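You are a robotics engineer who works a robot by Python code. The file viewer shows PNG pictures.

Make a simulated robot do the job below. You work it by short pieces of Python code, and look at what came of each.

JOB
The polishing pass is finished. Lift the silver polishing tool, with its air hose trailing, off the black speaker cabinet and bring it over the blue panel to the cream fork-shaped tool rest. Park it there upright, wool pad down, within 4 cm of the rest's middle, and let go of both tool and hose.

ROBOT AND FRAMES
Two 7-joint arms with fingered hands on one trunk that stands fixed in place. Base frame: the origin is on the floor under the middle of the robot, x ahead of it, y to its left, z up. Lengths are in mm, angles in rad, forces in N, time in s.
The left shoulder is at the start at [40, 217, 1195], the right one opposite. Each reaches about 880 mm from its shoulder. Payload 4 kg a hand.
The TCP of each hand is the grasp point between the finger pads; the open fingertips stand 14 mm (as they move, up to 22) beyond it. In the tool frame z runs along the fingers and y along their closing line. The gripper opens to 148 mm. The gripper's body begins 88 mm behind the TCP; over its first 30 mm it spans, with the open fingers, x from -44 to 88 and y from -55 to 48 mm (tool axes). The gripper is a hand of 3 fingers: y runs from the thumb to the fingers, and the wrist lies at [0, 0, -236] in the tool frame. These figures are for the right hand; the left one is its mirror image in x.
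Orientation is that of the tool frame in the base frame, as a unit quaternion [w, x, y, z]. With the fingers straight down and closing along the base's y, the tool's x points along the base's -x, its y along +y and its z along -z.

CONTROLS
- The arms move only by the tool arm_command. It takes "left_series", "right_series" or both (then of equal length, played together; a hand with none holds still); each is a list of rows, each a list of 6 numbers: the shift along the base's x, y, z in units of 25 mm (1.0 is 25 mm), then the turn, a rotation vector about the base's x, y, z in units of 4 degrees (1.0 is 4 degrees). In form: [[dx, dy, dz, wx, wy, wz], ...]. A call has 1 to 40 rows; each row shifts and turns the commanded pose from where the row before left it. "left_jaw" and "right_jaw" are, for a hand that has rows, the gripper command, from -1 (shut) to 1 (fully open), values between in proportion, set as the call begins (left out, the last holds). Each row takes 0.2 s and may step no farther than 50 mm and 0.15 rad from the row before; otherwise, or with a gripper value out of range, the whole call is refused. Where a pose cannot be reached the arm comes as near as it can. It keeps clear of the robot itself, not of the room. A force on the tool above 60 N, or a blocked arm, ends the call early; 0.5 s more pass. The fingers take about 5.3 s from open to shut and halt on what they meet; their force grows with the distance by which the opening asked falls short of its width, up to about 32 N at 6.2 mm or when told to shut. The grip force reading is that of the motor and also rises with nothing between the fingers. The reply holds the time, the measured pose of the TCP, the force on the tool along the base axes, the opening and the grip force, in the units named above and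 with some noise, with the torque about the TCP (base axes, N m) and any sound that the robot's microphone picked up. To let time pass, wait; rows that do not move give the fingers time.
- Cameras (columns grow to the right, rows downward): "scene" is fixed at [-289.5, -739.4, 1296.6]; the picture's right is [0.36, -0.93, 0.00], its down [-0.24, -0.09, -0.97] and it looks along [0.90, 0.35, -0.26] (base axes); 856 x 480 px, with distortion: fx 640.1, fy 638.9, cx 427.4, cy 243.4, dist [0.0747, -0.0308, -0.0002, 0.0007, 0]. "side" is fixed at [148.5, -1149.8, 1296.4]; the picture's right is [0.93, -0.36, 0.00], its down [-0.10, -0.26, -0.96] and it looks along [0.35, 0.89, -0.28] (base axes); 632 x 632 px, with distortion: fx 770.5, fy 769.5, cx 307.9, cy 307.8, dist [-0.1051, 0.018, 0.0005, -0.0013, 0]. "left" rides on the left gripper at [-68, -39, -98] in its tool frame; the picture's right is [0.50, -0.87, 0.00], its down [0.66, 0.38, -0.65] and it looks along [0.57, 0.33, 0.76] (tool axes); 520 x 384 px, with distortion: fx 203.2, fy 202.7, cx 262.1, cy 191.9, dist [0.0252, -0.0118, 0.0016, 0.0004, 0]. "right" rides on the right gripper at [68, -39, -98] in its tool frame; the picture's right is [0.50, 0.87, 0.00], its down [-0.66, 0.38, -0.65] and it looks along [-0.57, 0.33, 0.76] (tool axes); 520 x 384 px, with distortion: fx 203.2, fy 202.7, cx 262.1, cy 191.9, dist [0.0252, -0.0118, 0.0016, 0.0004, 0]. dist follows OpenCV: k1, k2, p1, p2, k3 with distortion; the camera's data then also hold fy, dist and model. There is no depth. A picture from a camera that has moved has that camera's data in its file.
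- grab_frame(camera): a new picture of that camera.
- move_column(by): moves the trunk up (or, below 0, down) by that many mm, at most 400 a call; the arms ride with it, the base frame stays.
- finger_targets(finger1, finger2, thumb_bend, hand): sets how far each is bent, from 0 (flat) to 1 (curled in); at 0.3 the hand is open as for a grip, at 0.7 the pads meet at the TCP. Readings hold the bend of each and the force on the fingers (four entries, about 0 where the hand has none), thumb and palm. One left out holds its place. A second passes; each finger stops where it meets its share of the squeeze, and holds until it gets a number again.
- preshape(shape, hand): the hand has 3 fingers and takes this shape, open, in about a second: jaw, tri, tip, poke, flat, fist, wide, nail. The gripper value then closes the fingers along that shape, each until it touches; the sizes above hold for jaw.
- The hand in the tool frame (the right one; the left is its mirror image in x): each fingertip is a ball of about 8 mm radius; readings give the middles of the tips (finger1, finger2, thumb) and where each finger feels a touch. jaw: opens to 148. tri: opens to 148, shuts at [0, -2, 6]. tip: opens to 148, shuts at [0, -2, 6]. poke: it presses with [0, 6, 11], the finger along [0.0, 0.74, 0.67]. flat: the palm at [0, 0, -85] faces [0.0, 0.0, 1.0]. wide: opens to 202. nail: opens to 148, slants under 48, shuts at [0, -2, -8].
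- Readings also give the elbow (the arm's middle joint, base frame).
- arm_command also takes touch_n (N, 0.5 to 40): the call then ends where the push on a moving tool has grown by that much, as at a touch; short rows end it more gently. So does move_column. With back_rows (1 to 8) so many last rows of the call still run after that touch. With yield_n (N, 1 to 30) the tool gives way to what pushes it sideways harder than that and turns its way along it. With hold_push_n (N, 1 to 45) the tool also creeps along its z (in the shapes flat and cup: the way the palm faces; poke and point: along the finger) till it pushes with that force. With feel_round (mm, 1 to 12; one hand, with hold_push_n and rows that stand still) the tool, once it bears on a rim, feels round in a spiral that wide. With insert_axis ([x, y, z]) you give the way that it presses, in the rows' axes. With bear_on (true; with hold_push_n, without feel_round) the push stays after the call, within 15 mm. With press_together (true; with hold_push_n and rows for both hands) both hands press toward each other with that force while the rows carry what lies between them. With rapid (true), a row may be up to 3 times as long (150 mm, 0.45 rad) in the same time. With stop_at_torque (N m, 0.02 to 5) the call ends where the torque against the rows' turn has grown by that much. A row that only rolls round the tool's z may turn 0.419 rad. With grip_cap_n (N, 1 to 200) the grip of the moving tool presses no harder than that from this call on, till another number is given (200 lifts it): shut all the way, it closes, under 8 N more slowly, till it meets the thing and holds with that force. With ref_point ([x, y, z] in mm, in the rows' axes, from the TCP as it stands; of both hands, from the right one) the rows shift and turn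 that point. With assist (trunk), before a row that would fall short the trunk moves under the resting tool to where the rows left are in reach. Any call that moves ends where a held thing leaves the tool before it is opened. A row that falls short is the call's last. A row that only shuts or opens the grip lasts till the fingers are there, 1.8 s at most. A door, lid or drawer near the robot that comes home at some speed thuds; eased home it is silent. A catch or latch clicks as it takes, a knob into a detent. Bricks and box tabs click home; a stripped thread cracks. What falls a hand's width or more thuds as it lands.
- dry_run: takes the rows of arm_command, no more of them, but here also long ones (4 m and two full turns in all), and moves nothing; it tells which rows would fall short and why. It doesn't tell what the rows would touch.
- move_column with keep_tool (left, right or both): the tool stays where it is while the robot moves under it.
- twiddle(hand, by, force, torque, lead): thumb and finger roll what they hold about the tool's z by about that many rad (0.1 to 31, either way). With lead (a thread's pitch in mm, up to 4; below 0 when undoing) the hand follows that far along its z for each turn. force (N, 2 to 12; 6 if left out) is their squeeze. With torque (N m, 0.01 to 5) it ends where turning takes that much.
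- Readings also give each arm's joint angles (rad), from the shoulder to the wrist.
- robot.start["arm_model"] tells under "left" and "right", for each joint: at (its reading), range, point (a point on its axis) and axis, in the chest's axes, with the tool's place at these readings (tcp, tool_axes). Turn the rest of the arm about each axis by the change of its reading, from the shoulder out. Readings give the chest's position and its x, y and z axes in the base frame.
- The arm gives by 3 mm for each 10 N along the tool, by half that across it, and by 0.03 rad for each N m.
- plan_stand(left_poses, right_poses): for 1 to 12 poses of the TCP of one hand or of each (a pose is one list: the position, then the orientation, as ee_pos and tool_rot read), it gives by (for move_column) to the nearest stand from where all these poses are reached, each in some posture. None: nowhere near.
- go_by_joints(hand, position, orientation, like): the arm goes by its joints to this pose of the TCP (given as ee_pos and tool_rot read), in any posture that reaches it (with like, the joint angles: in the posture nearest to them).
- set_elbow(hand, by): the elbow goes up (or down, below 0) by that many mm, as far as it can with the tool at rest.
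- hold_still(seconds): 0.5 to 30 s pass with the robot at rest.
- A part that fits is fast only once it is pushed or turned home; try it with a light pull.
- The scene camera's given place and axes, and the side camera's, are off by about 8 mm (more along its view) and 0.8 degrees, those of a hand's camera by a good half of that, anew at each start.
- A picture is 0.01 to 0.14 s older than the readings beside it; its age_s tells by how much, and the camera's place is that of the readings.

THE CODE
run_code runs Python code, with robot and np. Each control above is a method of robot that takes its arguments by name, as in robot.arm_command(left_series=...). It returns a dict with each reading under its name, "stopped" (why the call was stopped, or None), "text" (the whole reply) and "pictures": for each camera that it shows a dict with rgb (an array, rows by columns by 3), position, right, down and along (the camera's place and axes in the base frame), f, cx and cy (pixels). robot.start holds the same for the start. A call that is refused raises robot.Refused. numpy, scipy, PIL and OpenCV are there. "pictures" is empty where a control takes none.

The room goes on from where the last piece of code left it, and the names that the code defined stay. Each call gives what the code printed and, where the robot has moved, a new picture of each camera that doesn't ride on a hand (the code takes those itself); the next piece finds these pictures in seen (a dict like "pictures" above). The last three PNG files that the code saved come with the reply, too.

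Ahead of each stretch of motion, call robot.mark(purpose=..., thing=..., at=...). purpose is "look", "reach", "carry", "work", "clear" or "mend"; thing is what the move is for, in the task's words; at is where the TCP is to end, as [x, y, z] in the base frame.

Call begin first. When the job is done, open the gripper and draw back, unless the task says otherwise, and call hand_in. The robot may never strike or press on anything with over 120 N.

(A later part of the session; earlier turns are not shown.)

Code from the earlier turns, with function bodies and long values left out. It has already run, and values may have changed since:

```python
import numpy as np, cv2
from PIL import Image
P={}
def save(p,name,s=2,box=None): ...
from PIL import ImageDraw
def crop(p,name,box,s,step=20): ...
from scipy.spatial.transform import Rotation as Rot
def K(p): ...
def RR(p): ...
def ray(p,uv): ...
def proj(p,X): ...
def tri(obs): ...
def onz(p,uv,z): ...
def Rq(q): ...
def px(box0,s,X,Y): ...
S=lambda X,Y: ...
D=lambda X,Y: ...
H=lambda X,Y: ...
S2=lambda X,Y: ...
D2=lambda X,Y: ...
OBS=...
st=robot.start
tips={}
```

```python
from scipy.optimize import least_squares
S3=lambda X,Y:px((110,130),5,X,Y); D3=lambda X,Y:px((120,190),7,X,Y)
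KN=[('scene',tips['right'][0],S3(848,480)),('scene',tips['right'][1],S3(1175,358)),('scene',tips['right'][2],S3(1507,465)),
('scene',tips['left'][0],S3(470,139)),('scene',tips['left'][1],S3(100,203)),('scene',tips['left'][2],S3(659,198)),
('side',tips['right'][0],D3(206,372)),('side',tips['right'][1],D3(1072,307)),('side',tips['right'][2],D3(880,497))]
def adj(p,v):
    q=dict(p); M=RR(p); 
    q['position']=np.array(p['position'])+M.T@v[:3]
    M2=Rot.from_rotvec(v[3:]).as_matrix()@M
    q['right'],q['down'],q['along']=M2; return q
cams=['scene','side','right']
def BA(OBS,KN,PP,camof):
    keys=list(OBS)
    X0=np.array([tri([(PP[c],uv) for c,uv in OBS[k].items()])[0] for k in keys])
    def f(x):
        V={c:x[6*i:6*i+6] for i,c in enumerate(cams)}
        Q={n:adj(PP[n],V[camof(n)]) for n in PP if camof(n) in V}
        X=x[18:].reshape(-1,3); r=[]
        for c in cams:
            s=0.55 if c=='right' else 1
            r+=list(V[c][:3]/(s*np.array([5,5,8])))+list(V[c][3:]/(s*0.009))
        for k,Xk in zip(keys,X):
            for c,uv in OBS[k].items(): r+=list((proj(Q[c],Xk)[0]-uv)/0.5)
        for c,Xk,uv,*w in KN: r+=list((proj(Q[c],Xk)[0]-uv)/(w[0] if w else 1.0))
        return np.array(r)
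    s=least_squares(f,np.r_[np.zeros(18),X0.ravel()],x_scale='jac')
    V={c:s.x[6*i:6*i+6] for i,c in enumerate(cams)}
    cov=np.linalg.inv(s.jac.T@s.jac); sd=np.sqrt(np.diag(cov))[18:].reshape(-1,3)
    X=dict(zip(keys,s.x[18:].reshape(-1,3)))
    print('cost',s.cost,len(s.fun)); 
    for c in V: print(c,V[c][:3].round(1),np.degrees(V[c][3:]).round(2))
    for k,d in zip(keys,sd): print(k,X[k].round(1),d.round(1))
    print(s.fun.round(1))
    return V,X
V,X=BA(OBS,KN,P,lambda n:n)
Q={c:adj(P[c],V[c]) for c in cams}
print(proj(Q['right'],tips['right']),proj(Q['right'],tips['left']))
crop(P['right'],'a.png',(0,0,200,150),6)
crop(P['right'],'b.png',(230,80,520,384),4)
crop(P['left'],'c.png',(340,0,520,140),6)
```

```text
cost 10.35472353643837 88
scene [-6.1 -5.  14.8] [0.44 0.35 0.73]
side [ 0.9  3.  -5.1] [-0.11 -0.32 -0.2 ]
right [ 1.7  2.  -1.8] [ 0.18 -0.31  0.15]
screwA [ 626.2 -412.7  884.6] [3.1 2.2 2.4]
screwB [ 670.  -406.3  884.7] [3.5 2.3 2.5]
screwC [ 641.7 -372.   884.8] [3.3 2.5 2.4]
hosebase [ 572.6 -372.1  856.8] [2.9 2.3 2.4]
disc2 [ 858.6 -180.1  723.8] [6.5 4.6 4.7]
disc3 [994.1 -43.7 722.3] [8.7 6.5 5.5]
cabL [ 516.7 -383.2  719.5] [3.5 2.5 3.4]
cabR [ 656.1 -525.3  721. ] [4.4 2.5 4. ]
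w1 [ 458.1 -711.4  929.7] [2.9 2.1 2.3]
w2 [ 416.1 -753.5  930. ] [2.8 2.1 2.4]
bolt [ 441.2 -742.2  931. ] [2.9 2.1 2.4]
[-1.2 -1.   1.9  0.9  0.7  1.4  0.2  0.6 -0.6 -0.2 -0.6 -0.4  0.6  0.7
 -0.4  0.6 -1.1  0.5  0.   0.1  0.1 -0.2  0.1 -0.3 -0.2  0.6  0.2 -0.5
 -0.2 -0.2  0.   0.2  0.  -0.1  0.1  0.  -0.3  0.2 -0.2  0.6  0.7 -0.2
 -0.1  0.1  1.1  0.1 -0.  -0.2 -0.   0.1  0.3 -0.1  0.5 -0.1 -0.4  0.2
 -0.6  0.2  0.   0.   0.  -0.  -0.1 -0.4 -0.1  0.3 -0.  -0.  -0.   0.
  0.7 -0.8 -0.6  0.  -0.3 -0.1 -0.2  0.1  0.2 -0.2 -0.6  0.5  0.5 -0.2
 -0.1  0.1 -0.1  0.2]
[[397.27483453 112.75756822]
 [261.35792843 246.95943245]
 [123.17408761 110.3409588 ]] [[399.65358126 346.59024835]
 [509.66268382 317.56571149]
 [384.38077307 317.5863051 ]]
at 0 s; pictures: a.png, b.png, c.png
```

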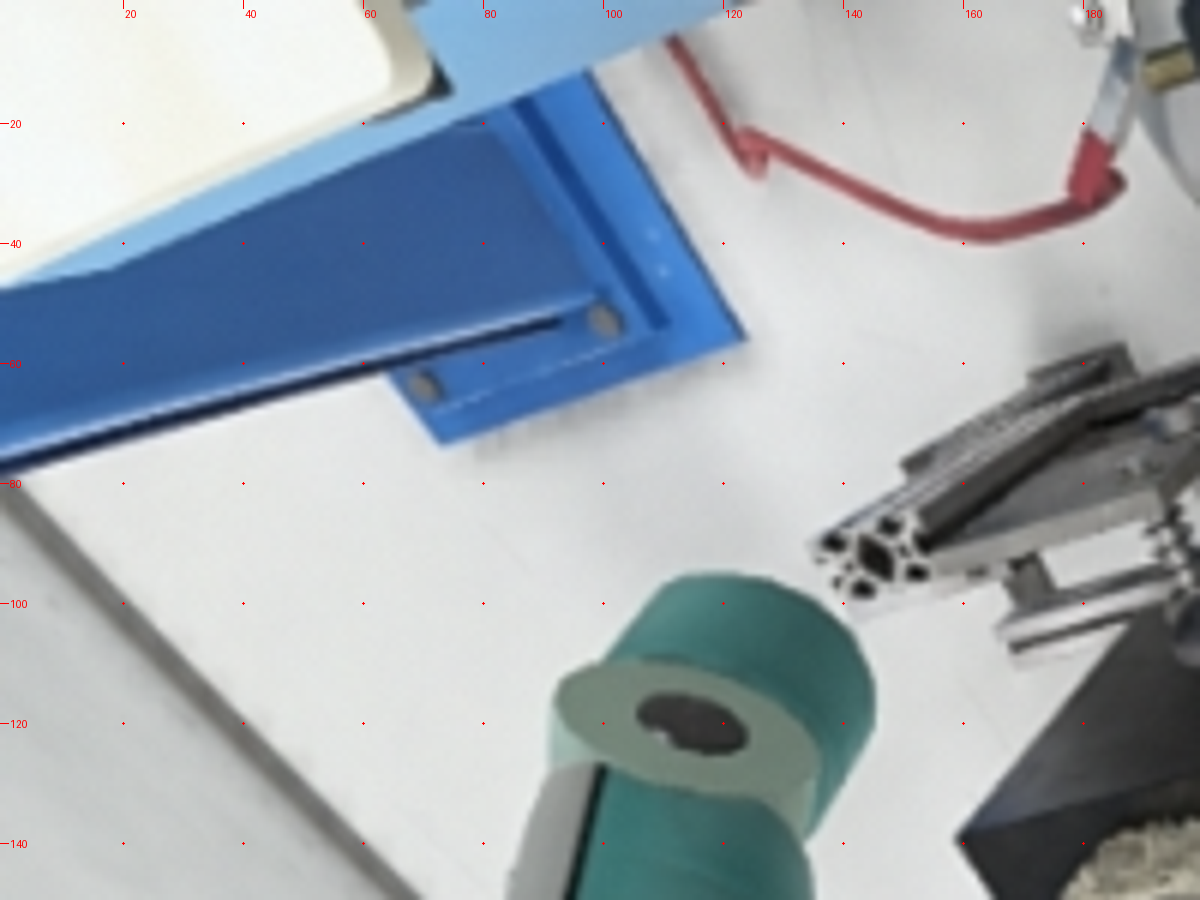

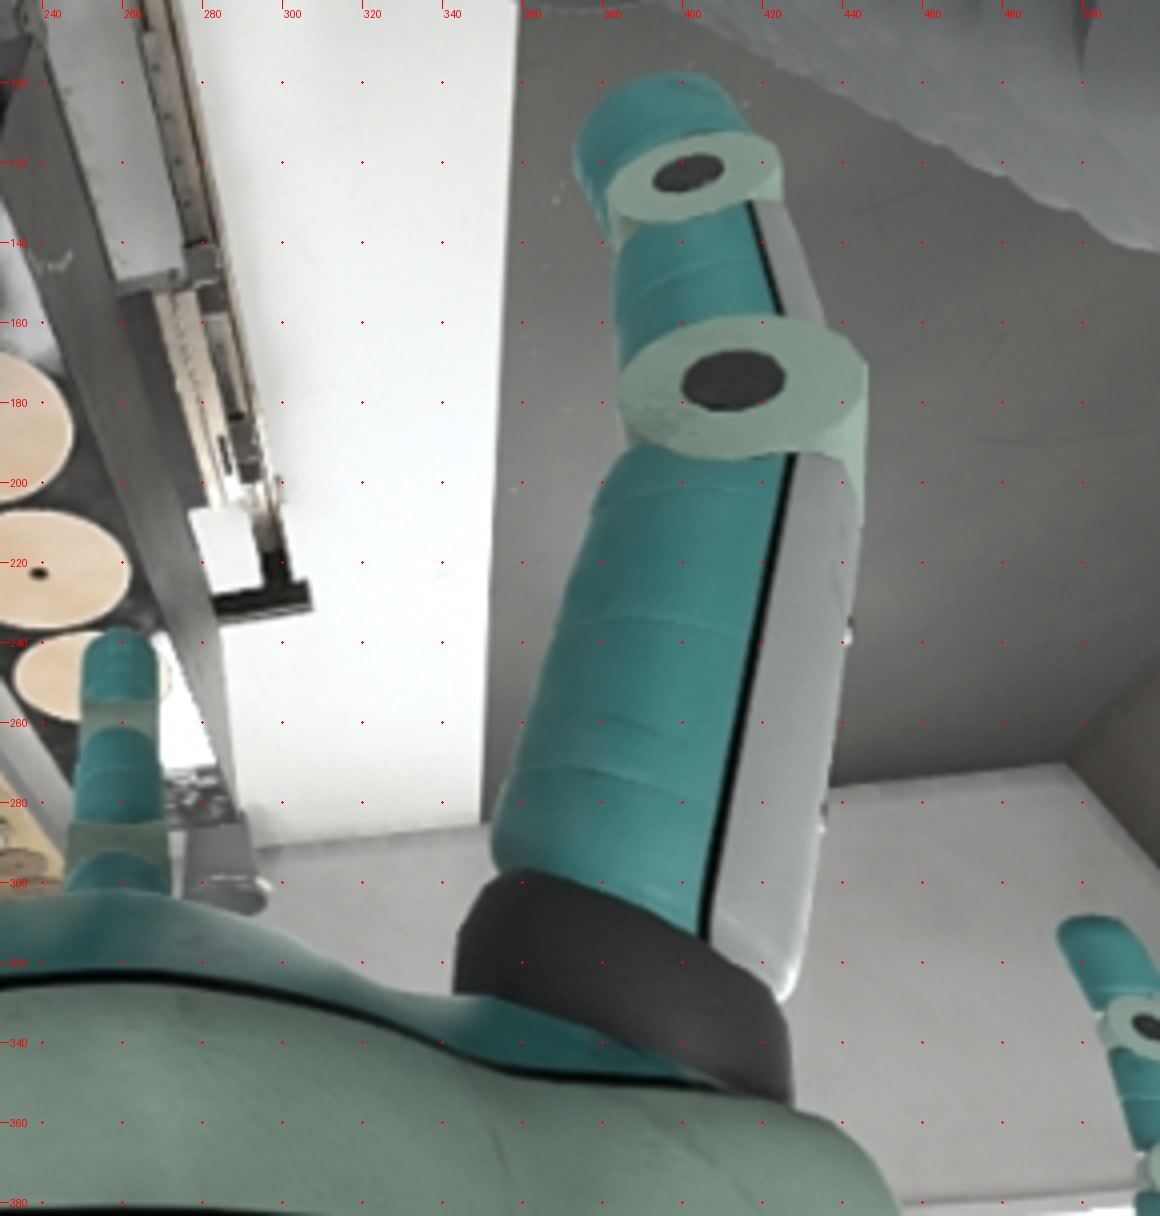

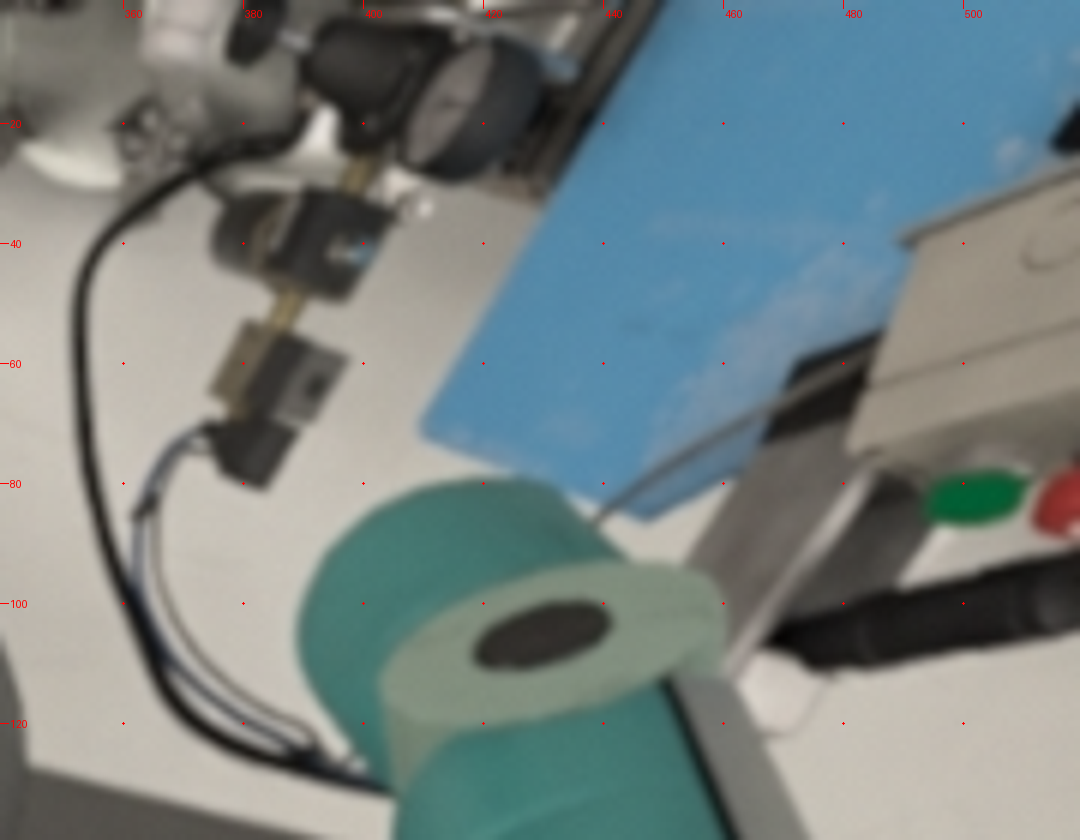

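```python
KN2=KN+[('right',tips['right'][0],(396.5,115),2.0),('right',tips['right'][1],(259.5,245.5),1.5),('right',tips['right'][2],(123,112),2.0),('right',tips['left'][1],(505.5,316),2.0)]
V,X=BA(OBS,KN2,P,lambda n:n)
Q={c:adj(P[c],V[c]) for c in cams}
zf=(X['w1'][2]+X['w2'][2])/2-0.5
sc=[(82,238),(100,224),(300,182),(560,126),(600,127),(900,303),(1165,470),(1178,490),(1160,503),(900,576),(650,648),(560,643),(475,575),(470,555),(485,537),(720,448),(742,420),(720,385),(560,280),(490,263),(200,302),(150,298)]
sd=[(462,200),(520,120),(550,115),(900,190),(1340,285),(1362,320),(1240,700),(112,680),(200,555),(250,546),(700,630),(790,625),(850,590),(928,410),(880,345),(490,228)]
A=np.array([onz(Q['scene'],S2(*p),zf) for p in sc]);B=np.array([onz(Q['side'],D2(*p),zf) for p in sd])
print(A.round(0)[:,:2].tolist());print(B.round(0)[:,:2].tolist())
def ortho(p,z,x0,x1,y0,y1,s=2):
    xs=np.arange(x1,x0,-1/s);ys=np.arange(y1,y0,-1/s)
    G=np.array([[x,y,z] for x in xs for y in ys]); uv=proj(p,G).reshape(len(xs),len(ys),2).astype(np.float32)
    im=Image.fromarray(cv2.remap(p['rgb'],uv[...,0],uv[...,1],cv2.INTER_CUBIC)); d=ImageDraw.Draw(im)
    for x in range(int(np.ceil(x0/50))*50,int(x1),50):
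        d.line([(0,(x1-x)*s),(im.width,(x1-x)*s)],fill='red');d.text((2,(x1-x)*s),str(x),fill='red')
    for y in range(int(np.ceil(y0/50))*50,int(y1),50):
        d.line([((y1-y)*s,0),((y1-y)*s,im.height)],fill='red');d.text(((y1-y)*s+2,2),str(y),fill='red')
    return im
a=ortho(Q['scene'],zf,220,560,-920,-580);b=ortho(Q['side'],zf,220,560,-920,-580)
im=Image.new('RGB',(a.width*2,a.height));im.paste(a,(0,0));im.paste(b,(a.width,0));im.save('a.png')
C=(X['screwA']+X['screwB']+X['screwC'])/3; print(C)
# tool profile: silhouette pixel -> radius,z
def rz(p,uv,C):
    o,d=ray(p,uv); t=((C[:2]-o[:2])@d[:2])/(d[:2]@d[:2]); Y=o+t*d; return np.linalg.norm(Y[:2]-C[:2]).round(1),Y[2].round(1)
for n,q in [('capL',(392,215)),('capR',(732,230)),('ringL',(397,330)),('ringR',(718,340)),('bodyR',(668,500)),('bodyL',(420,500)),('flL',(360,540)),('flR',(720,560)),('backL',(289,690)),('backR',(767,720)),('padL',(178,740)),('padR',(868,800))]:
    print(n,rz(Q['side'],D(*q),C))
for n,q in [('capL',(274,180)),('capR',(539,180)),('padL',(132,630)),('padR',(670,640))]:
    print(n,rz(Q['scene'],S(*q),C))
def front(p,uv,C,r):
    o,d=ray(p,uv); a=d[:2]@d[:2]; b=2*(o[:2]-C[:2])@d[:2]; c=(o[:2]-C[:2])@(o[:2]-C[:2])-r*r
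    return (o+d*(-b-np.sqrt(b*b-4*a*c))/(2*a)).round(1)
for n,q,r in [('cap top',(560,285),35),('cap bot',(560,342),35),('ring top',(560,360),34),('ring bot',(555,420),34),('flange',(540,628),38),('post1',(492,500),31),('post2',(695,460),31)]:
    try: print(n,front(Q['side'],D(*q),C,r))
    except Exception as e: print(e)
```

```text
cost 12.186128906485 96
scene [-5.2 -4.9 15.9] [0.45 0.43 0.68]
side [ 0.6  2.9 -4.9] [-0.1  -0.35 -0.17]
right [ 2.   1.6 -3. ] [ 0.3  -0.43  0.21]
screwA [ 627.1 -411.6  884.1] [2.5 1.4 2.2]
screwB [ 671.  -405.1  884.2] [2.9 1.5 2.3]
screwC [ 642.6 -370.9  884.3] [2.8 1.9 2.3]
hosebase [ 573.4 -371.   856.3] [2.3 1.5 2.2]
disc2 [ 861.  -177.4  722.4] [5.7 3.6 4.4]
disc3 [996.8 -40.7 721. ] [7.8 5.4 5.2]
cabL [ 516.8 -382.2  719.4] [2.7 1.7 3.1]
cabR [ 656.9 -524.1  720.5] [3.7 1.7 3.6]
w1 [ 458.7 -710.6  929.3] [2.5 1.7 2.1]
w2 [ 416.6 -752.7  929.5] [2.5 1.8 2.2]
bolt [ 441.8 -741.4  930.5] [2.5 1.8 2.1]
[-1.  -1.   2.   0.9  0.8  1.3  0.1  0.6 -0.6 -0.2 -0.7 -0.3  0.7  0.6
 -0.7  1.1 -1.5  0.7  0.   0.1  0.1 -0.2  0.2 -0.3 -0.2  0.5  0.2 -0.5
 -0.1 -0.3  0.   0.1  0.  -0.1  0.1  0.1 -0.3  0.2 -0.3  0.7  0.5 -0.2
 -0.   0.1  0.9 -0.1 -0.  -0.2 -0.   0.1  0.2 -0.   0.3 -0.  -0.3  0.2
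 -0.5  0.2 -0.  -0.  -0.   0.  -0.1 -0.3 -0.1  0.2 -0.  -0.  -0.   0.
  0.6 -0.8 -0.5 -0.  -0.2 -0.2 -0.   0.2  0.2 -0.  -0.6  0.6  0.5 -0.2
 -0.1  0.1 -0.1  0.2 -0.9 -0.4  0.7  0.7  0.3 -0.3  0.7  0.4]
[[396.0, -609.0], [405.0, -611.0], [444.0, -651.0], [500.0, -705.0], [503.0, -714.0], [441.0, -780.0], [392.0, -827.0], [385.0, -829.0], [379.0, -825.0], [331.0, -778.0], [288.0, -736.0], [283.0, -720.0], [298.0, -704.0], [305.0, -703.0], [312.0, -705.0], [364.0, -746.0], [377.0, -749.0], [389.0, -745.0], [421.0, -711.0], [422.0, -696.0], [379.0, -639.0], [376.0, -628.0]]
[[378.0, -629.0], [398.0, -609.0], [404.0, -609.0], [449.0, -654.0], [502.0, -709.0], [500.0, -718.0], [428.0, -789.0], [283.0, -724.0], [304.0, -702.0], [312.0, -703.0], [365.0, -746.0], [378.0, -750.0], [390.0, -746.0], [422.0, -712.0], [424.0, -693.0], [379.0, -638.0]]
[ 646.87994958 -395.86860042  884.20466154]
capL (np.float64(35.6), np.float64(876.7))
capR (np.float64(35.6), np.float64(879.3))
ringL (np.float64(33.3), np.float64(849.7))
ringR (np.float64(34.5), np.float64(853.6))
bodyR (np.float64(26.5), np.float64(814.5))
bodyL (np.float64(26.4), np.float64(809.3))
flL (np.float64(38.9), np.float64(798.7))
flR (np.float64(38.5), np.float64(801.6))
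backL (np.float64(52.7), np.float64(760.7))
backR (np.float64(51.3), np.float64(764.3))
padL (np.float64(76.7), np.float64(747.4))
padR (np.float64(74.3), np.float64(748.7))
capL (np.float64(36.0), np.float64(877.7))
capR (np.float64(36.6), np.float64(879.6))
padL (np.float64(75.1), np.float64(741.8))
padR (np.float64(76.8), np.float64(743.7))
cap top [ 628.1 -425.4  879.5]
cap bot [ 628.8 -425.8  866.6]
ring top [ 629.5 -425.1  862. ]
ring bot [ 629.3 -425.   848.3]
flange [ 626.9 -428.2  801.7]
post1 [ 622.  -414.4  826. ]
code6:31: RuntimeWarning: invalid value encountered in sqrt
  return (o+d*(-b-np.sqrt(b*b-4*a*c))/(2*a)).round(1)
post2 [nan nan nan]
at 0 s; pictures: a.png
```

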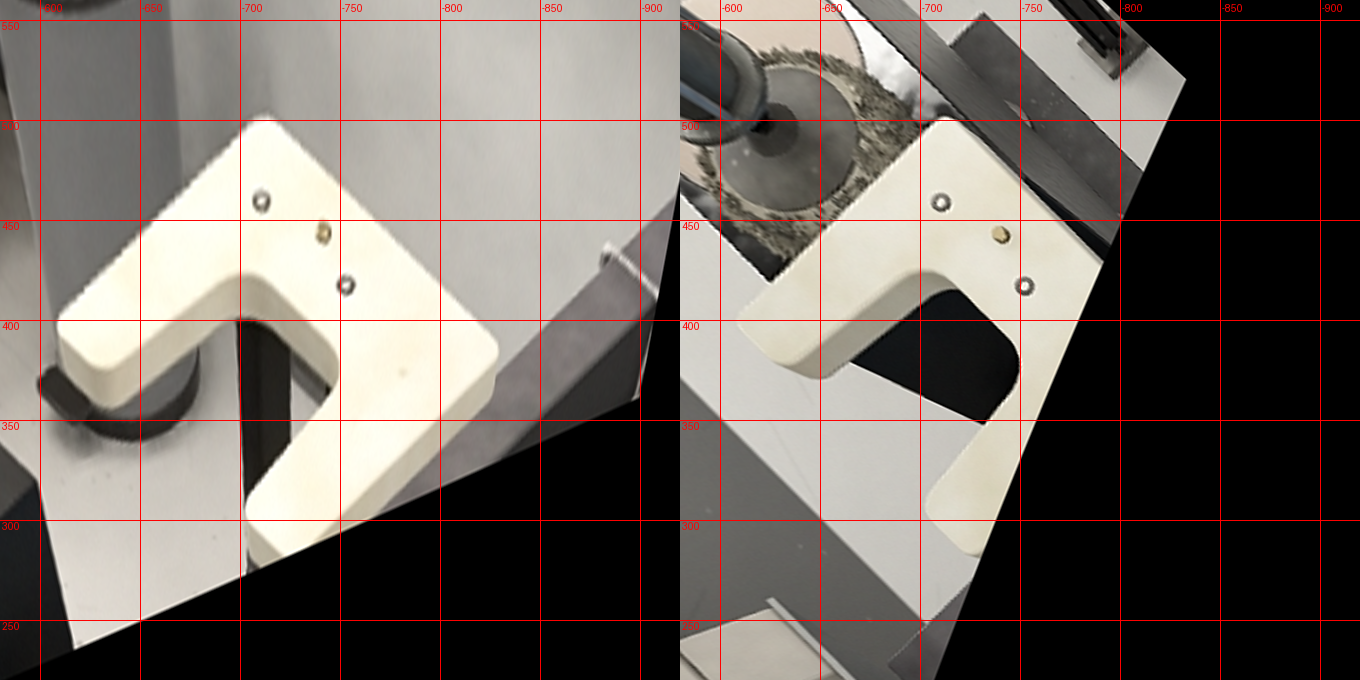

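```python
from scipy.interpolate import splprep,splev
def curve(pts,n=400):
    pts=np.array(pts,float); t,_=splprep(pts.T,s=0,k=2); return np.array(splev(np.linspace(0,1,n),t)).T
hs=curve(np.array([(832,715),(833,650),(840,580),(858,510),(885,450),(920,402),(955,372),(988,361),(1020,374),(1050,410),(1080,440),(1108,449),(1140,435),(1180,397),(1215,352),(1236,290),(1243,220),(1238,120),(1231,0)])/2-0.25)
hd=curve(np.array([(786,888),(785,800),(788,730),(800,665),(825,605),(865,555),(920,513),(975,490),(1030,482),(1085,495),(1140,530),(1200,580),(1262,627)])/2-0.25,30)
hr=curve(np.array([(429,338),(418,370),(400,403),(365,452),(318,515),(230,570),(152,594),(100,650),(50,708),(10,766)])/2-0.25)
HO=[]
last=0
for uv in hd:
    best=[]
    for i,u2 in enumerate(hs):
        Y,e=tri([(Q['side'],uv),(Q['scene'],u2)]); 
        er=np.min(np.linalg.norm(hr-proj(Q['right'],Y)[0],axis=1))
        best.append((np.abs(e).sum()+0.3*min(er,15),i,Y,er))
    b=min([x for x in best if last<=x[1]<=last+30],key=lambda x:x[0]); last=b[1]; HO.append(b[2]); print(b[1],b[2].round(0),round(b[0],1),round(b[3],1))
HO=np.array(HO)
for uv in hr[-130::25]:
    best=[]
    for i,u2 in enumerate(hs):
        if i<170: continue
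        Y,e=tri([(Q['right'],uv),(Q['scene'],u2)]); best.append((np.abs(e).sum(),i,Y.round(0)))
    print(sorted(best,key=lambda x:x[0])[:3])
```

```text
0 [ 575. -371.  855.] 0.0 0.1
9 [ 573. -371.  876.] 0.9 0.5
17 [ 572. -372.  895.] 0.2 0.4
26 [ 570. -373.  916.] 0.7 0.6
34 [ 569. -375.  935.] 0.4 0.5
43 [ 568. -377.  955.] 0.3 0.3
52 [ 568. -380.  974.] 0.6 0.3
60 [ 568. -383.  992.] 0.8 0.1
69 [ 570. -387. 1010.] 0.7 0.3
78 [ 573. -392. 1028.] 0.6 0.0
87 [ 577. -397. 1045.] 0.6 0.8
96 [ 583. -402. 1060.] 0.8 2.1
104 [ 592. -407. 1073.] 0.8 2.1
112 [ 601. -413. 1086.] 0.6 1.2
120 [ 611. -419. 1097.] 0.4 0.8
127 [ 623. -425. 1106.] 1.3 4.2
134 [ 635. -432. 1114.] 2.9 8.1
140 [ 649. -437. 1120.] 4.0 12.2
160 [ 636. -481. 1133.] 0.6 2.1
160 [ 659. -474. 1130.] 4.2 6.6
160 [ 683. -468. 1125.] 5.8 13.3
161 [ 706. -464. 1119.] 4.5 16.5
166 [ 719. -470. 1112.] 4.0 13.0
171 [ 732. -476. 1103.] 2.9 9.1
176 [ 747. -480. 1092.] 1.7 5.4
181 [ 761. -483. 1081.] 1.0 1.6
185 [ 776. -486. 1070.] 1.1 1.2
190 [ 790. -491. 1059.] 1.6 4.7
195 [ 804. -496. 1048.] 2.7 8.0
200 [ 816. -503. 1039.] 3.4 11.1
[(np.float64(0.7), 239, array([ 999., -553., 1035.])), (np.float64(1.1), 240, array([1002., -554., 1035.])), (np.float64(2.4), 238, array([ 996., -552., 1035.]))]
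[(np.float64(0.0), 254, array([1056., -569., 1056.])), (np.float64(1.7000000000000002), 253, array([1053., -568., 1056.])), (np.float64(1.7000000000000002), 255, array([1060., -570., 1057.]))]
[(np.float64(0.7), 268, array([1096., -583., 1083.])), (np.float64(1.2), 267, array([1094., -582., 1082.])), (np.float64(2.5), 269, array([1098., -583., 1083.]))]
[(np.float64(0.8999999999999999), 279, array([1103., -590., 1112.])), (np.float64(1.1), 280, array([1105., -591., 1113.])), (np.float64(2.9), 278, array([1102., -590., 1110.]))]
[(np.float64(0.30000000000000004), 291, array([1107., -595., 1143.])), (np.float64(1.6), 290, array([1106., -595., 1142.])), (np.float64(2.2), 292, array([1108., -595., 1144.]))]
[(np.float64(0.30000000000000004), 302, array([1109., -596., 1173.])), (np.float64(1.6), 303, array([1109., -596., 1174.])), (np.float64(2.1), 301, array([1108., -596., 1172.]))]
at 0 s; pictures: none, as the robot has not moved
```

```python
HOSE=np.array([[575,-371,830],[575,-371,855],[570,-373,916],[568,-380,974],[573,-392,1028],[592,-407,1073],[615,-424,1102],[650,-444,1122],[695,-462,1120],[732,-475,1103],[776,-486,1070],[830,-503,1035],[900,-525,1020],[999,-553,1035],[1096,-583,1083],[1109,-596,1173]],float)
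HC=curve(HOSE,200)
AM=robot.start['arm_model']['right']
def fk(q,st):
    R=np.eye(3);t=np.zeros(3);pts=[];ax=[]
    for i in range(7):
        p=np.array(AM['point'][i]);a=np.array(AM['axis'][i]);a/=np.linalg.norm(a)
        pts.append(R@p+t);ax.append(R@a)
        Ri=Rot.from_rotvec(a*(q[i]-AM['at'][i])).as_matrix()
        t=R@(p-Ri@p)+t;R=R@Ri
    Cx=np.array(st['chest axes']).T;c=np.array(st['chest position'])
    return Cx@(R@np.array(AM['tcp'])+t)+c, Cx@R@np.array(AM['tool_axes']).T, np.array(pts)@Cx.T+c, np.array(ax)@Cx.T
def ik(q,p,R,st):
    q=np.array(q,float)
    for _ in range(60):
        t,Rm,pts,ax=fk(q,st)
        e=np.r_[(p-t)/300,(R*Rot.from_matrix(Rm).inv()).as_rotvec()]
        J=np.vstack([np.cross(ax,t-pts).T/300,ax.T])
        q+=J.T@np.linalg.solve(J@J.T+1e-3*np.eye(6),e)
        q=np.clip(q,*np.array(AM['range']).T)
        if np.linalg.norm(e)<1e-3:break
    return q,np.linalg.norm(e)*300
R0=Rot.from_quat([0,1,0,0])
def ori(yaw,tilt,udeg):
    u=np.radians(udeg); axis=np.array([-np.sin(u),np.cos(u),0])
    return Rot.from_rotvec(axis*np.radians(tilt))*Rot.from_euler('z',yaw,degrees=True)*R0
def spheres(p,R,r):
    L=[]
    for n,a in [('f1',30),('f2',150),('th',270)]:
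        d=np.array([np.cos(np.radians(a)),np.sin(np.radians(a)),0])
        for s in np.linspace(0,1,8): L.append((n,d*(40+(r-40)*s+7*np.sin(np.pi*s))+[0,0,-85+97*s],11))
    for z,rr in [(-105,50),(-130,44),(-160,34),(-190,38),(-236,52)]: L.append(('body%d'%z,np.array([0,0,z]),rr))
    L+= [('cam',np.array([76,-44,-110]),24),('cam',np.array([55,-32,-120]),18)]
    return [(n,R.apply(c)+p,rr) for n,c,rr in L]
def clear(p,R,r,HC):
    o={}
    for n,c,rr in spheres(p,R,r):
        d=np.min(np.linalg.norm(HC-c,axis=1))-rr-4; o[n]=min(o.get(n,1e9),d)
    return sorted([(round(v),k) for k,v in o.items()])[:3]
def bez(Pn,s):
    Pn=np.array(Pn,float)
    while len(Pn)>1: Pn=Pn[:-1]*(1-s)+Pn[1:]*s
    return Pn[0]
def rows(poses,p0,Ra):
    out=[]
    for p,R in poses:
        out.append(list((p-p0)/25)+list(np.degrees((R*Ra.inv()).as_rotvec())/4)); p0,Ra=p,R
    return [[float(v) for v in r] for r in out]
Rg=ori(-80,11,85)
G=np.array([C[0],C[1],860])-Rg.apply([0,0,13]); print(G)
PRE=G-Rg.apply([0,0,62])+[6,4,0]
p0=np.array(st['right_ee_pos']);Ra=Rq(st['right_tool_rot'])
N=20;poses=[]
for i in range(1,N+1):
    s=i/N; s=s*s*(3-2*s)
    p=bez([p0,[520,-335,1135],[690,-295,1085],PRE],s)
    R=Rot.from_rotvec((Rg*Ra.inv()).as_rotvec()*min(1,s/0.85))*Ra
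    poses.append((p,R))
fin=[(PRE+(G-PRE)*s,Rg) for s in [.33,.66,1]]
q=st['right_joint angles']
for i,(p,R) in enumerate(poses+fin):
    q,e=ik(q,p,R,st); t,Rm,pts,ax=fk(q,st)
    fa=min(np.min(np.linalg.norm(HC-(pts[4]+(pts[5]-pts[4])*s),axis=1)) for s in np.linspace(0,1,10))
    print(p.round(0),q.round(2),round(e,1),pts[3].round(0),round(fa),clear(p,R,max(60,82-3*i),HC))
d=robot.dry_run(right_series=rows(poses+fin,p0,Ra)); print(d['text'])
```

```text
[ 647.09614087 -393.3975226   872.76115338]
[ 364. -371. 1135.] [-0.31  2.12  0.51  2.02 -1.59  1.78  1.68] 0.2 [ 127. -519. 1383.] 372 [(161, 'f2'), (221, 'th'), (231, 'body-105')]
[ 374. -369. 1135.] [-0.34  2.15  0.53  2.   -1.58  1.76  1.72] 0.0 [ 135. -514. 1386.] 366 [(153, 'f2'), (213, 'th'), (224, 'body-105')]
[ 390. -365. 1135.] [-0.39  2.18  0.55  1.95 -1.56  1.73  1.78] 0.0 [ 149. -506. 1391.] 357 [(140, 'f2'), (201, 'th'), (212, 'body-105')]
[ 410. -360. 1134.] [-0.46  2.23  0.58  1.9  -1.55  1.7   1.85] 0.0 [ 167. -495. 1397.] 345 [(124, 'f2'), (184, 'th'), (197, 'body-105')]
[ 435. -355. 1131.] [-0.53  2.28  0.61  1.82 -1.53  1.67  1.93] 0.0 [ 188. -481. 1401.] 332 [(105, 'f2'), (164, 'th'), (179, 'body-105')]
[ 463. -349. 1128.] [-0.6   2.35  0.63  1.74 -1.52  1.64  2.01] 0.0 [ 212. -465. 1403.] 317 [(87, 'f2'), (141, 'th'), (160, 'body-105')]
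[ 493. -343. 1122.] [-0.68  2.41  0.65  1.63 -1.5   1.62  2.09] 0.0 [ 237. -446. 1402.] 301 [(70, 'f2'), (116, 'th'), (141, 'body-105')]
[ 523. -337. 1114.] [-0.76  2.48  0.67  1.52 -1.49  1.61  2.18] 0.0 [ 263. -426. 1397.] 285 [(58, 'f2'), (91, 'th'), (122, 'body-105')]
[ 553. -333. 1104.] [-0.84  2.55  0.67  1.39 -1.47  1.6   2.25] 0.0 [ 289. -405. 1388.] 270 [(54, 'f2'), (66, 'th'), (106, 'body-105')]
[ 581. -330. 1091.] [-0.96  2.57  0.8   1.26 -1.59  1.69  2.33] 2.1 [ 313. -397. 1360.] 254 [(45, 'th'), (60, 'f2'), (92, 'body-105')]
[ 605. -329. 1076.] [-1.11  2.57  0.98  1.13 -1.78  1.81  2.38] 9.3 [ 334. -394. 1324.] 235 [(29, 'th'), (70, 'f2'), (80, 'body-105')]
[ 625. -330. 1058.] [-1.15  2.57  1.02  1.01 -1.82  1.83  2.45] 41.1 [ 339. -393. 1312.] 219 [(21, 'th'), (71, 'body-105'), (76, 'f2')]
[ 640. -334. 1039.] [-1.15  2.57  0.95  0.91 -1.75  1.77  2.53] 77.6 [ 339. -394. 1310.] 203 [(20, 'th'), (63, 'body-105'), (79, 'f2')]
[ 651. -340. 1018.] [-1.15  2.57  0.88  0.85 -1.67  1.72  2.62] 106.2 [ 339. -395. 1308.] 191 [(22, 'th'), (56, 'body-105'), (73, 'body-130')]
[ 657. -347.  997.] [-1.15  2.57  0.82  0.81 -1.6   1.66  2.71] 127.2 [ 339. -396. 1307.] 182 [(22, 'th'), (50, 'body-105'), (65, 'body-130')]
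[ 659. -356.  978.] [-1.15  2.57  0.76  0.8  -1.53  1.59  2.72] 137.6 [ 339. -397. 1305.] 172 [(19, 'th'), (44, 'body-105'), (55, 'body-130')]
[ 658. -364.  960.] [-1.15  2.57  0.71  0.8  -1.46  1.53  2.73] 143.3 [ 339. -398. 1304.] 163 [(16, 'th'), (39, 'body-105'), (48, 'body-130')]
[ 657. -371.  946.] [-1.15  2.57  0.66  0.8  -1.42  1.48  2.74] 146.4 [ 339. -399. 1303.] 155 [(15, 'th'), (36, 'body-105'), (42, 'body-130')]
[ 655. -376.  937.] [-1.15  2.57  0.64  0.81 -1.39  1.45  2.74] 147.9 [ 339. -400. 1302.] 149 [(14, 'th'), (33, 'body-105'), (38, 'body-130')]
[ 654. -378.  934.] [-1.15  2.57  0.63  0.81 -1.37  1.44  2.75] 148.3 [ 339. -400. 1302.] 147 [(14, 'th'), (33, 'body-105'), (37, 'body-130')]
[ 652. -383.  914.] [-1.15  2.57  0.58  0.83 -1.32  1.37  2.77] 157.1 [ 338. -401. 1301.] 138 [(14, 'th'), (32, 'body-105'), (36, 'body-130')]
[ 649. -388.  893.] [-1.15  2.57  0.54  0.84 -1.27  1.3   2.78] 167.8 [ 338. -402. 1300.] 130 [(15, 'th'), (30, 'body-105'), (36, 'body-130')]
[ 647. -393.  873.] [-1.15  2.57  0.5   0.85 -1.21  1.24  2.79] 180.7 [ 338. -403. 1300.] 123 [(17, 'th'), (27, 'body-105'), (27, 'body-236')]
right hand would fall short: row 12, 13, 14, 15, 22 (row 12: joint 1, 2 at its end (1 is at the shoulder); short by 23.0 mm and 0.105 rad; another posture of the arm reaches the last pose; with assist the robot looks for a place from which the rows are in reach)
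right fingertips at the last pose, as now bent (base frame): [[673.0, -318.0, 854.0], [698.0, -456.0, 880.0], [564.0, -408.0, 873.0]]
at 0 s; pictures: scene, side
```

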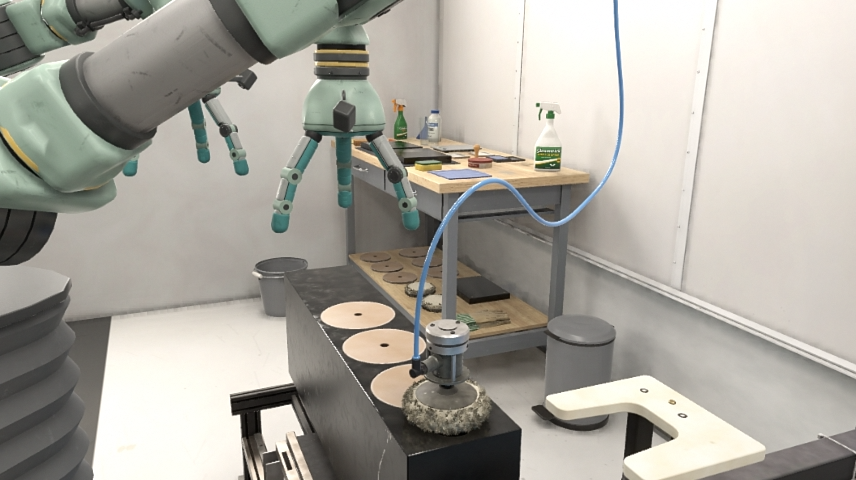

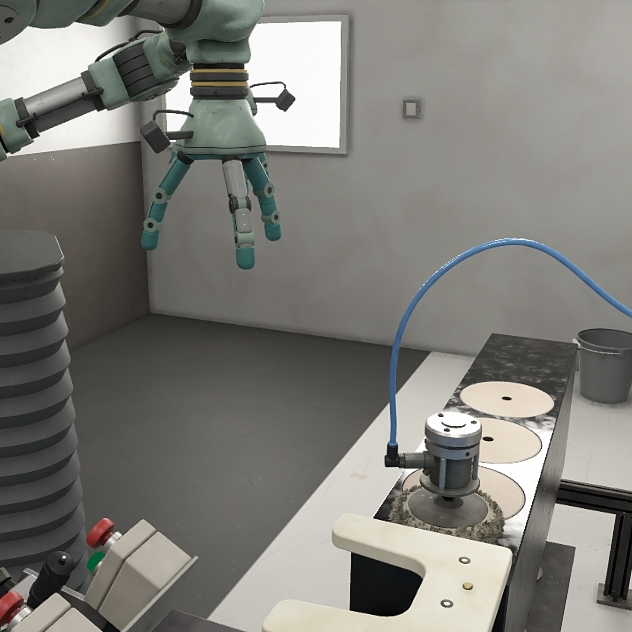

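```python
rng=np.random.default_rng(0)
lo,hi=np.array(AM['range']).T
q0=np.array(st['right_joint angles'])
def sols(p,R,n=150):
    out=[]
    for _ in range(n):
        q,e=ik(rng.uniform(lo,hi),p,R,st)
        if e<1: out.append(q)
    return out
SS=sols(G,Rg,200)
SS.sort(key=lambda q:np.linalg.norm(q-q0))
for q in SS[:40]:
    t,Rm,pts,ax=fk(q,st); print(q.round(2),pts[3].round(0),ax[5].round(2),round(np.min(np.minimum(q-lo,hi-q)),2))
def quat(R): x=R.as_quat(); return [float(x[3]),float(x[0]),float(x[1]),float(x[2])]
Rp=Rot.from_euler('z',80,degrees=True)*Rg
Gp=np.array([395,-721,860+209])-Rp.apply([0,0,13])
print(robot.plan_stand(right_poses=[list(map(float,G))+quat(Rg),list(map(float,Gp))+quat(Rp),list(map(float,Gp+[0,0,60]))+quat(Rp)])['text'])
```

```text
[ 1.29  0.45 -1.06  0.61 -2.86  1.97  2.42] [ 372. -350. 1116.] [ 0.44  0.63 -0.64] 0.0
[ 1.29  0.45 -1.06  0.61 -2.86  1.97  2.42] [ 372. -350. 1116.] [ 0.44  0.63 -0.64] 0.0
[ 1.29  0.45 -1.06  0.61 -2.86  1.97  2.42] [ 372. -350. 1116.] [ 0.44  0.63 -0.64] 0.0
[ 1.29  0.45 -1.06  0.61 -2.86  1.97  2.42] [ 372. -350. 1116.] [ 0.44  0.63 -0.64] 0.0
[ 1.29  0.45 -1.06  0.61 -2.86  1.97  2.42] [ 372. -350. 1116.] [ 0.44  0.63 -0.64] 0.0
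[ 1.29  0.45 -1.06  0.61 -2.86  1.97  2.42] [ 372. -350. 1116.] [ 0.44  0.63 -0.64] 0.0
[ 1.29  0.45 -1.06  0.61 -2.86  1.97  2.42] [ 372. -350. 1116.] [ 0.44  0.63 -0.64] 0.0
[ 1.29  0.45 -1.06  0.61 -2.86  1.97  2.42] [ 372. -350. 1116.] [ 0.44  0.63 -0.64] 0.0
[ 1.29  0.45 -1.06  0.61 -2.86  1.97  2.42] [ 372. -350. 1116.] [ 0.44  0.63 -0.64] 0.0
[ 1.29  0.45 -1.06  0.61 -2.86  1.97  2.42] [ 372. -350. 1116.] [ 0.44  0.63 -0.64] 0.0
[ 1.29  0.45 -1.06  0.61 -2.86  1.97  2.42] [ 372. -350. 1116.] [ 0.44  0.63 -0.64] 0.0
[ 1.3   0.45 -1.08  0.61 -2.84  1.96  2.42] [ 372. -350. 1117.] [ 0.44  0.63 -0.64] 0.02
[ 1.3   0.45 -1.11  0.61 -2.81  1.95  2.43] [ 372. -351. 1118.] [ 0.43  0.64 -0.64] 0.05
[ 1.33  0.46 -1.21  0.61 -2.71  1.92  2.47] [ 372. -353. 1124.] [ 0.4   0.65 -0.64] 0.16
[ 1.34  0.47 -1.26  0.61 -2.65  1.89  2.49] [ 373. -354. 1127.] [ 0.39  0.66 -0.64] 0.21
[ 1.41  0.48 -1.54  0.61 -2.36  1.78  2.57] [ 375. -357. 1144.] [ 0.32  0.69 -0.65] 0.43
[ 1.43  0.48 -1.59  0.61 -2.31  1.76  2.59] [ 375. -357. 1147.] [ 0.31  0.69 -0.65] 0.42
[ 1.43  0.48 -1.59  0.61 -2.31  1.76  2.59] [ 375. -357. 1147.] [ 0.31  0.69 -0.65] 0.42
[ 1.46  0.47 -1.7   0.61 -2.19  1.72  2.61] [ 376. -356. 1153.] [ 0.29  0.7  -0.65] 0.39
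[ 1.48  0.47 -1.79  0.61 -2.1   1.68  2.63] [ 377. -355. 1158.] [ 0.28  0.71 -0.65] 0.37
[ 1.5   0.47 -1.86  0.61 -2.02  1.65  2.64] [ 378. -354. 1163.] [ 0.27  0.71 -0.65] 0.36
[ 1.52  0.46 -1.95  0.61 -1.94  1.61  2.65] [ 379. -353. 1168.] [ 0.26  0.71 -0.65] 0.35
[ 1.53  0.46 -1.99  0.61 -1.89  1.6   2.66] [ 380. -352. 1170.] [ 0.25  0.71 -0.65] 0.34
[ 1.6   0.42 -2.28  0.61 -1.58  1.48  2.68] [ 384. -343. 1185.] [ 0.24  0.72 -0.65] 0.28
[ 1.43 -0.05  1.6   0.61  0.97  1.61  1.95] [ 403. -226. 1143.] [ 0.73  0.35 -0.59] 0.35
[ 1.42 -0.05  1.55  0.61  1.    1.63  1.94] [ 402. -226. 1140.] [ 0.73  0.35 -0.59] 0.35
[1.65 0.07 2.55 0.61 0.09 1.28 2.28] [ 404. -257. 1198.] [ 0.54  0.56 -0.63] 0.01
[1.65 0.07 2.57 0.61 0.07 1.27 2.28] [ 404. -258. 1199.] [ 0.54  0.56 -0.63] 0.0
[1.65 0.07 2.57 0.61 0.07 1.27 2.28] [ 404. -258. 1199.] [ 0.54  0.56 -0.63] 0.0
[1.65 0.07 2.57 0.61 0.07 1.27 2.28] [ 404. -258. 1199.] [ 0.54  0.56 -0.63] 0.0
[1.65 0.07 2.57 0.61 0.07 1.27 2.28] [ 404. -258. 1199.] [ 0.54  0.56 -0.63] 0.0
[1.65 0.07 2.57 0.61 0.07 1.27 2.28] [ 404. -258. 1199.] [ 0.54  0.56 -0.63] 0.0
[1.65 0.07 2.57 0.61 0.07 1.27 2.28] [ 404. -258. 1199.] [ 0.54  0.56 -0.63] 0.0
[ 1.36 -0.05  1.32  0.61  1.18  1.74  1.9 ] [ 400. -228. 1125.] [ 0.75  0.31 -0.58] 0.36
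[ 1.35 -0.04  1.29  0.61  1.2   1.75  1.89] [ 399. -229. 1123.] [ 0.75  0.31 -0.58] 0.36
[ 1.61  0.4  -2.36  0.61 -1.5   1.45  2.68] [ 385. -340. 1189.] [ 0.24  0.72 -0.65] 0.2
[ 1.63  0.39 -2.44  0.61 -1.41  1.43  2.67] [ 386. -337. 1192.] [ 0.24  0.72 -0.65] 0.13
[1.25 0.01 0.87 0.61 1.52 1.94 1.86] [ 393. -242. 1099.] [ 0.77  0.28 -0.58] 0.41
[ 1.65  0.36 -2.57  0.61 -1.27  1.38  2.66] [ 388. -331. 1198.] [ 0.25  0.72 -0.65] 0.0
[ 1.65  0.36 -2.57  0.61 -1.27  1.38  2.66] [ 388. -331. 1198.] [ 0.25  0.72 -0.65] 0.0
by: None
at 0 s; pictures: scene, side
```

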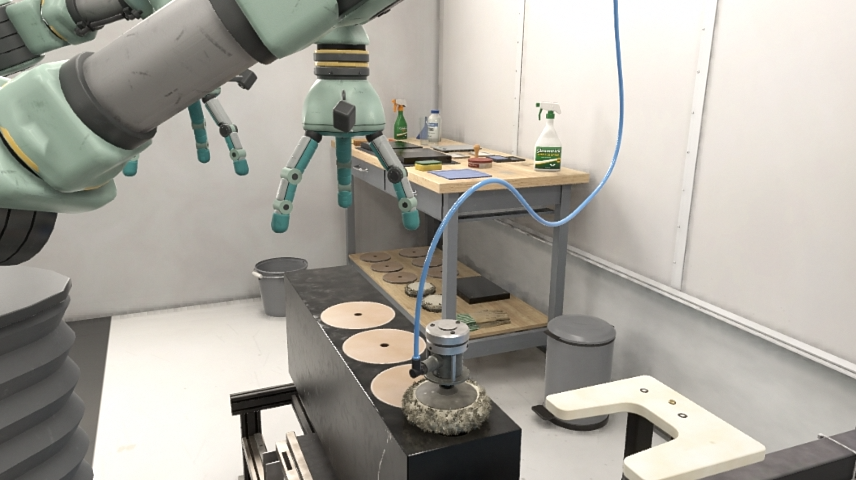

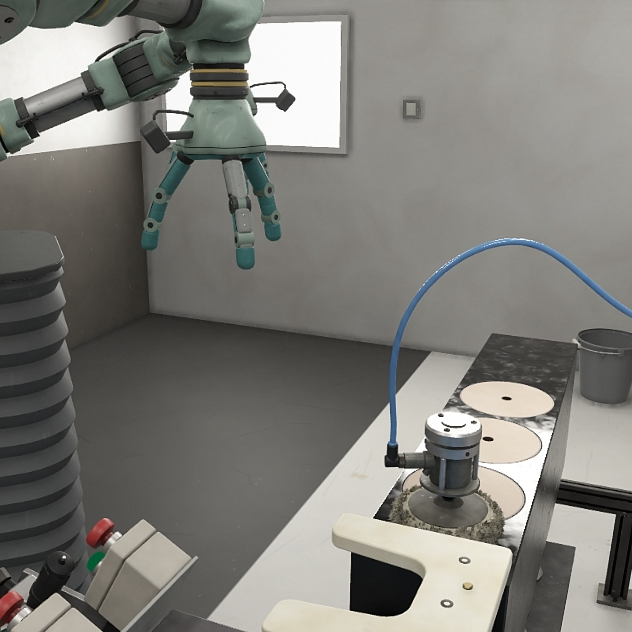

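```python
def pose(p,R): return list(map(float,p))+quat(R)
for n,p,R in [('G',G,Rg),('PRE',PRE,Rg),('Gp',Gp,Rp),('Gp+30',Gp+[0,0,30],Rp),('Gp+60',Gp+[0,0,60],Rp),('Gvert',G,ori(-80,0,85)),('G110',G,ori(-80,12,110))]:
    print(n,robot.plan_stand(right_poses=[pose(p,R)])['text'])
qg=np.array([1.52,0.46,-1.95,0.61,-1.94,1.61,2.65])
q=qg
for s in np.linspace(0,1,11):
    p=bez([G,G+[-10,0,260],Gp+[120,170,70],Gp+[0,0,35]],s);R=Rot.from_euler('z',80*s,degrees=True)*Rg
    q,e=ik(q,p,R,st);t,Rm,pts,ax=fk(q,st);print(p.round(0),q.round(2),round(e,1),pts[3].round(0),np.linalg.norm(pts[5]-pts[1]).round(0))
for q4 in [0.035,0.2,0.3,0.4,0.5,0.6,0.8,1.0]:
    qq=qg.copy();qq[3]=q4;t,Rm,pts,ax=fk(qq,st);print(q4,np.linalg.norm(pts[5]-pts[1]).round(1))
q=qg
for p,R in (poses+fin)[::-1]:
    q,e=ik(q,p,R,st);t,Rm,pts,ax=fk(q,st);print(p.round(0),q.round(2),round(e,1),pts[3].round(0),np.linalg.norm(pts[5]-pts[1]).round(0))
```

```text
G by: None
PRE by: None
Gp by: 100.0
Gp+30 by: 100.0
Gp+60 by: 100.0
Gvert by: None
G110 by: -100.0
[ 647. -393.  873.] [ 1.52  0.46 -1.95  0.61 -1.94  1.61  2.65] 0.0 [ 379. -353. 1168.] 632.0
[ 641. -398.  944.] [ 1.68  0.56 -1.99  0.83 -1.96  1.69  2.57] 0.0 [ 364. -385. 1220.] 614.0
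[ 628. -411. 1001.] [ 1.81  0.63 -2.02  0.96 -1.97  1.76  2.43] 0.2 [ 345. -410. 1258.] 600.0
[ 610. -432. 1047.] [ 1.93  0.71 -2.05  1.05 -1.97  1.8   2.26] 0.1 [ 320. -434. 1286.] 588.0
[ 588. -460. 1081.] [ 2.04  0.8  -2.09  1.13 -1.98  1.83  2.08] 0.1 [ 291. -460. 1305.] 577.0
[ 561. -493. 1105.] [ 2.14  0.9  -2.13  1.19 -1.99  1.86  1.88] 0.1 [ 258. -485. 1315.] 568.0
[ 531. -532. 1121.] [ 2.23  1.   -2.18  1.23 -2.    1.88  1.66] 0.1 [ 223. -509. 1317.] 562.0
[ 499. -575. 1129.] [ 2.33  1.1  -2.23  1.23 -2.02  1.91  1.41] 0.1 [ 189. -530. 1312.] 562.0
[ 464. -621. 1130.] [ 2.43  1.19 -2.29  1.2  -2.05  1.94  1.13] 0.1 [ 157. -547. 1301.] 567.0
[ 429. -670. 1125.] [ 2.52  1.27 -2.36  1.11 -2.08  1.97  0.82] 0.1 [ 133. -558. 1289.] 580.0
[ 393. -720. 1117.] [ 2.57  1.31 -2.42  0.95 -2.09  1.98  0.47] 0.0 [ 120. -564. 1279.] 601.0
0.035 644.0
0.2 645.9
0.3 645.0
0.4 642.4
0.5 638.3
0.6 632.6
0.8 616.7
1.0 594.6
[ 647. -393.  873.] [ 1.52  0.46 -1.95  0.61 -1.94  1.61  2.65] 0.0 [ 379. -353. 1168.] 632.0
[ 649. -388.  893.] [ 1.56  0.46 -1.96  0.63 -1.94  1.65  2.65] 0.0 [ 380. -353. 1181.] 630.0
[ 652. -383.  914.] [ 1.6   0.45 -1.97  0.64 -1.94  1.69  2.64] 0.0 [ 381. -351. 1193.] 630.0
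[ 654. -378.  934.] [ 1.63  0.44 -1.98  0.65 -1.95  1.73  2.62] 0.0 [ 382. -348. 1205.] 630.0
[ 655. -376.  937.] [ 1.64  0.44 -1.98  0.64 -1.95  1.74  2.62] 0.0 [ 382. -347. 1207.] 630.0
[ 657. -371.  946.] [ 1.65  0.43 -1.99  0.63 -1.95  1.76  2.61] 0.1 [ 384. -343. 1212.] 630.0
[ 658. -364.  960.] [ 1.68  0.41 -1.99  0.63 -1.95  1.79  2.6 ] 0.2 [ 385. -338. 1220.] 631.0
[ 659. -356.  978.] [ 1.71  0.4  -2.    0.64 -1.95  1.82  2.6 ] 0.0 [ 385. -335. 1231.] 630.0
[ 657. -347.  997.] [ 1.75  0.41 -2.01  0.68 -1.95  1.85  2.6 ] 0.0 [ 383. -335. 1244.] 627.0
[ 651. -340. 1018.] [ 1.8   0.44 -2.01  0.77 -1.95  1.87  2.54] 0.0 [ 377. -345. 1261.] 620.0
[ 640. -334. 1039.] [ 1.86  0.48 -2.01  0.88 -1.94  1.89  2.48] 0.0 [ 367. -359. 1278.] 609.0
[ 625. -330. 1058.] [ 1.91  0.53 -2.01  1.   -1.93  1.9   2.42] 0.0 [ 355. -376. 1295.] 595.0
[ 605. -329. 1076.] [ 1.97  0.59 -2.01  1.13 -1.93  1.91  2.36] 0.0 [ 339. -396. 1309.] 577.0
[ 581. -330. 1091.] [ 2.03  0.66 -2.02  1.26 -1.92  1.93  2.29] 0.0 [ 320. -417. 1321.] 557.0
[ 553. -333. 1104.] [ 2.09  0.73 -2.02  1.39 -1.91  1.94  2.22] 0.0 [ 299. -438. 1330.] 534.0
[ 523. -337. 1114.] [ 2.15  0.8  -2.02  1.52 -1.9   1.96  2.14] 0.0 [ 276. -459. 1335.] 511.0
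[ 493. -343. 1122.] [ 2.21  0.87 -2.03  1.63 -1.89  1.98  2.05] 0.0 [ 252. -479. 1338.] 488.0
[ 463. -349. 1128.] [ 2.27  0.95 -2.04  1.74 -1.88  2.    1.96] 0.0 [ 229. -496. 1337.] 466.0
[ 435. -355. 1131.] [ 2.33  1.01 -2.06  1.83 -1.88  2.03  1.88] 0.0 [ 207. -512. 1334.] 446.0
[ 410. -360. 1134.] [ 2.38  1.07 -2.07  1.9  -1.88  2.07  1.8 ] 0.0 [ 188. -524. 1329.] 429.0
[ 390. -365. 1135.] [ 2.42  1.12 -2.08  1.96 -1.88  2.1   1.72] 0.0 [ 171. -533. 1324.] 416.0
[ 374. -369. 1135.] [ 2.46  1.16 -2.1   2.   -1.88  2.12  1.66] 0.0 [ 159. -540. 1319.] 406.0
[ 364. -371. 1135.] [ 2.48  1.18 -2.1   2.02 -1.89  2.14  1.63] 0.3 [ 151. -544. 1315.] 399.0
at 0 s; pictures: scene, side
```

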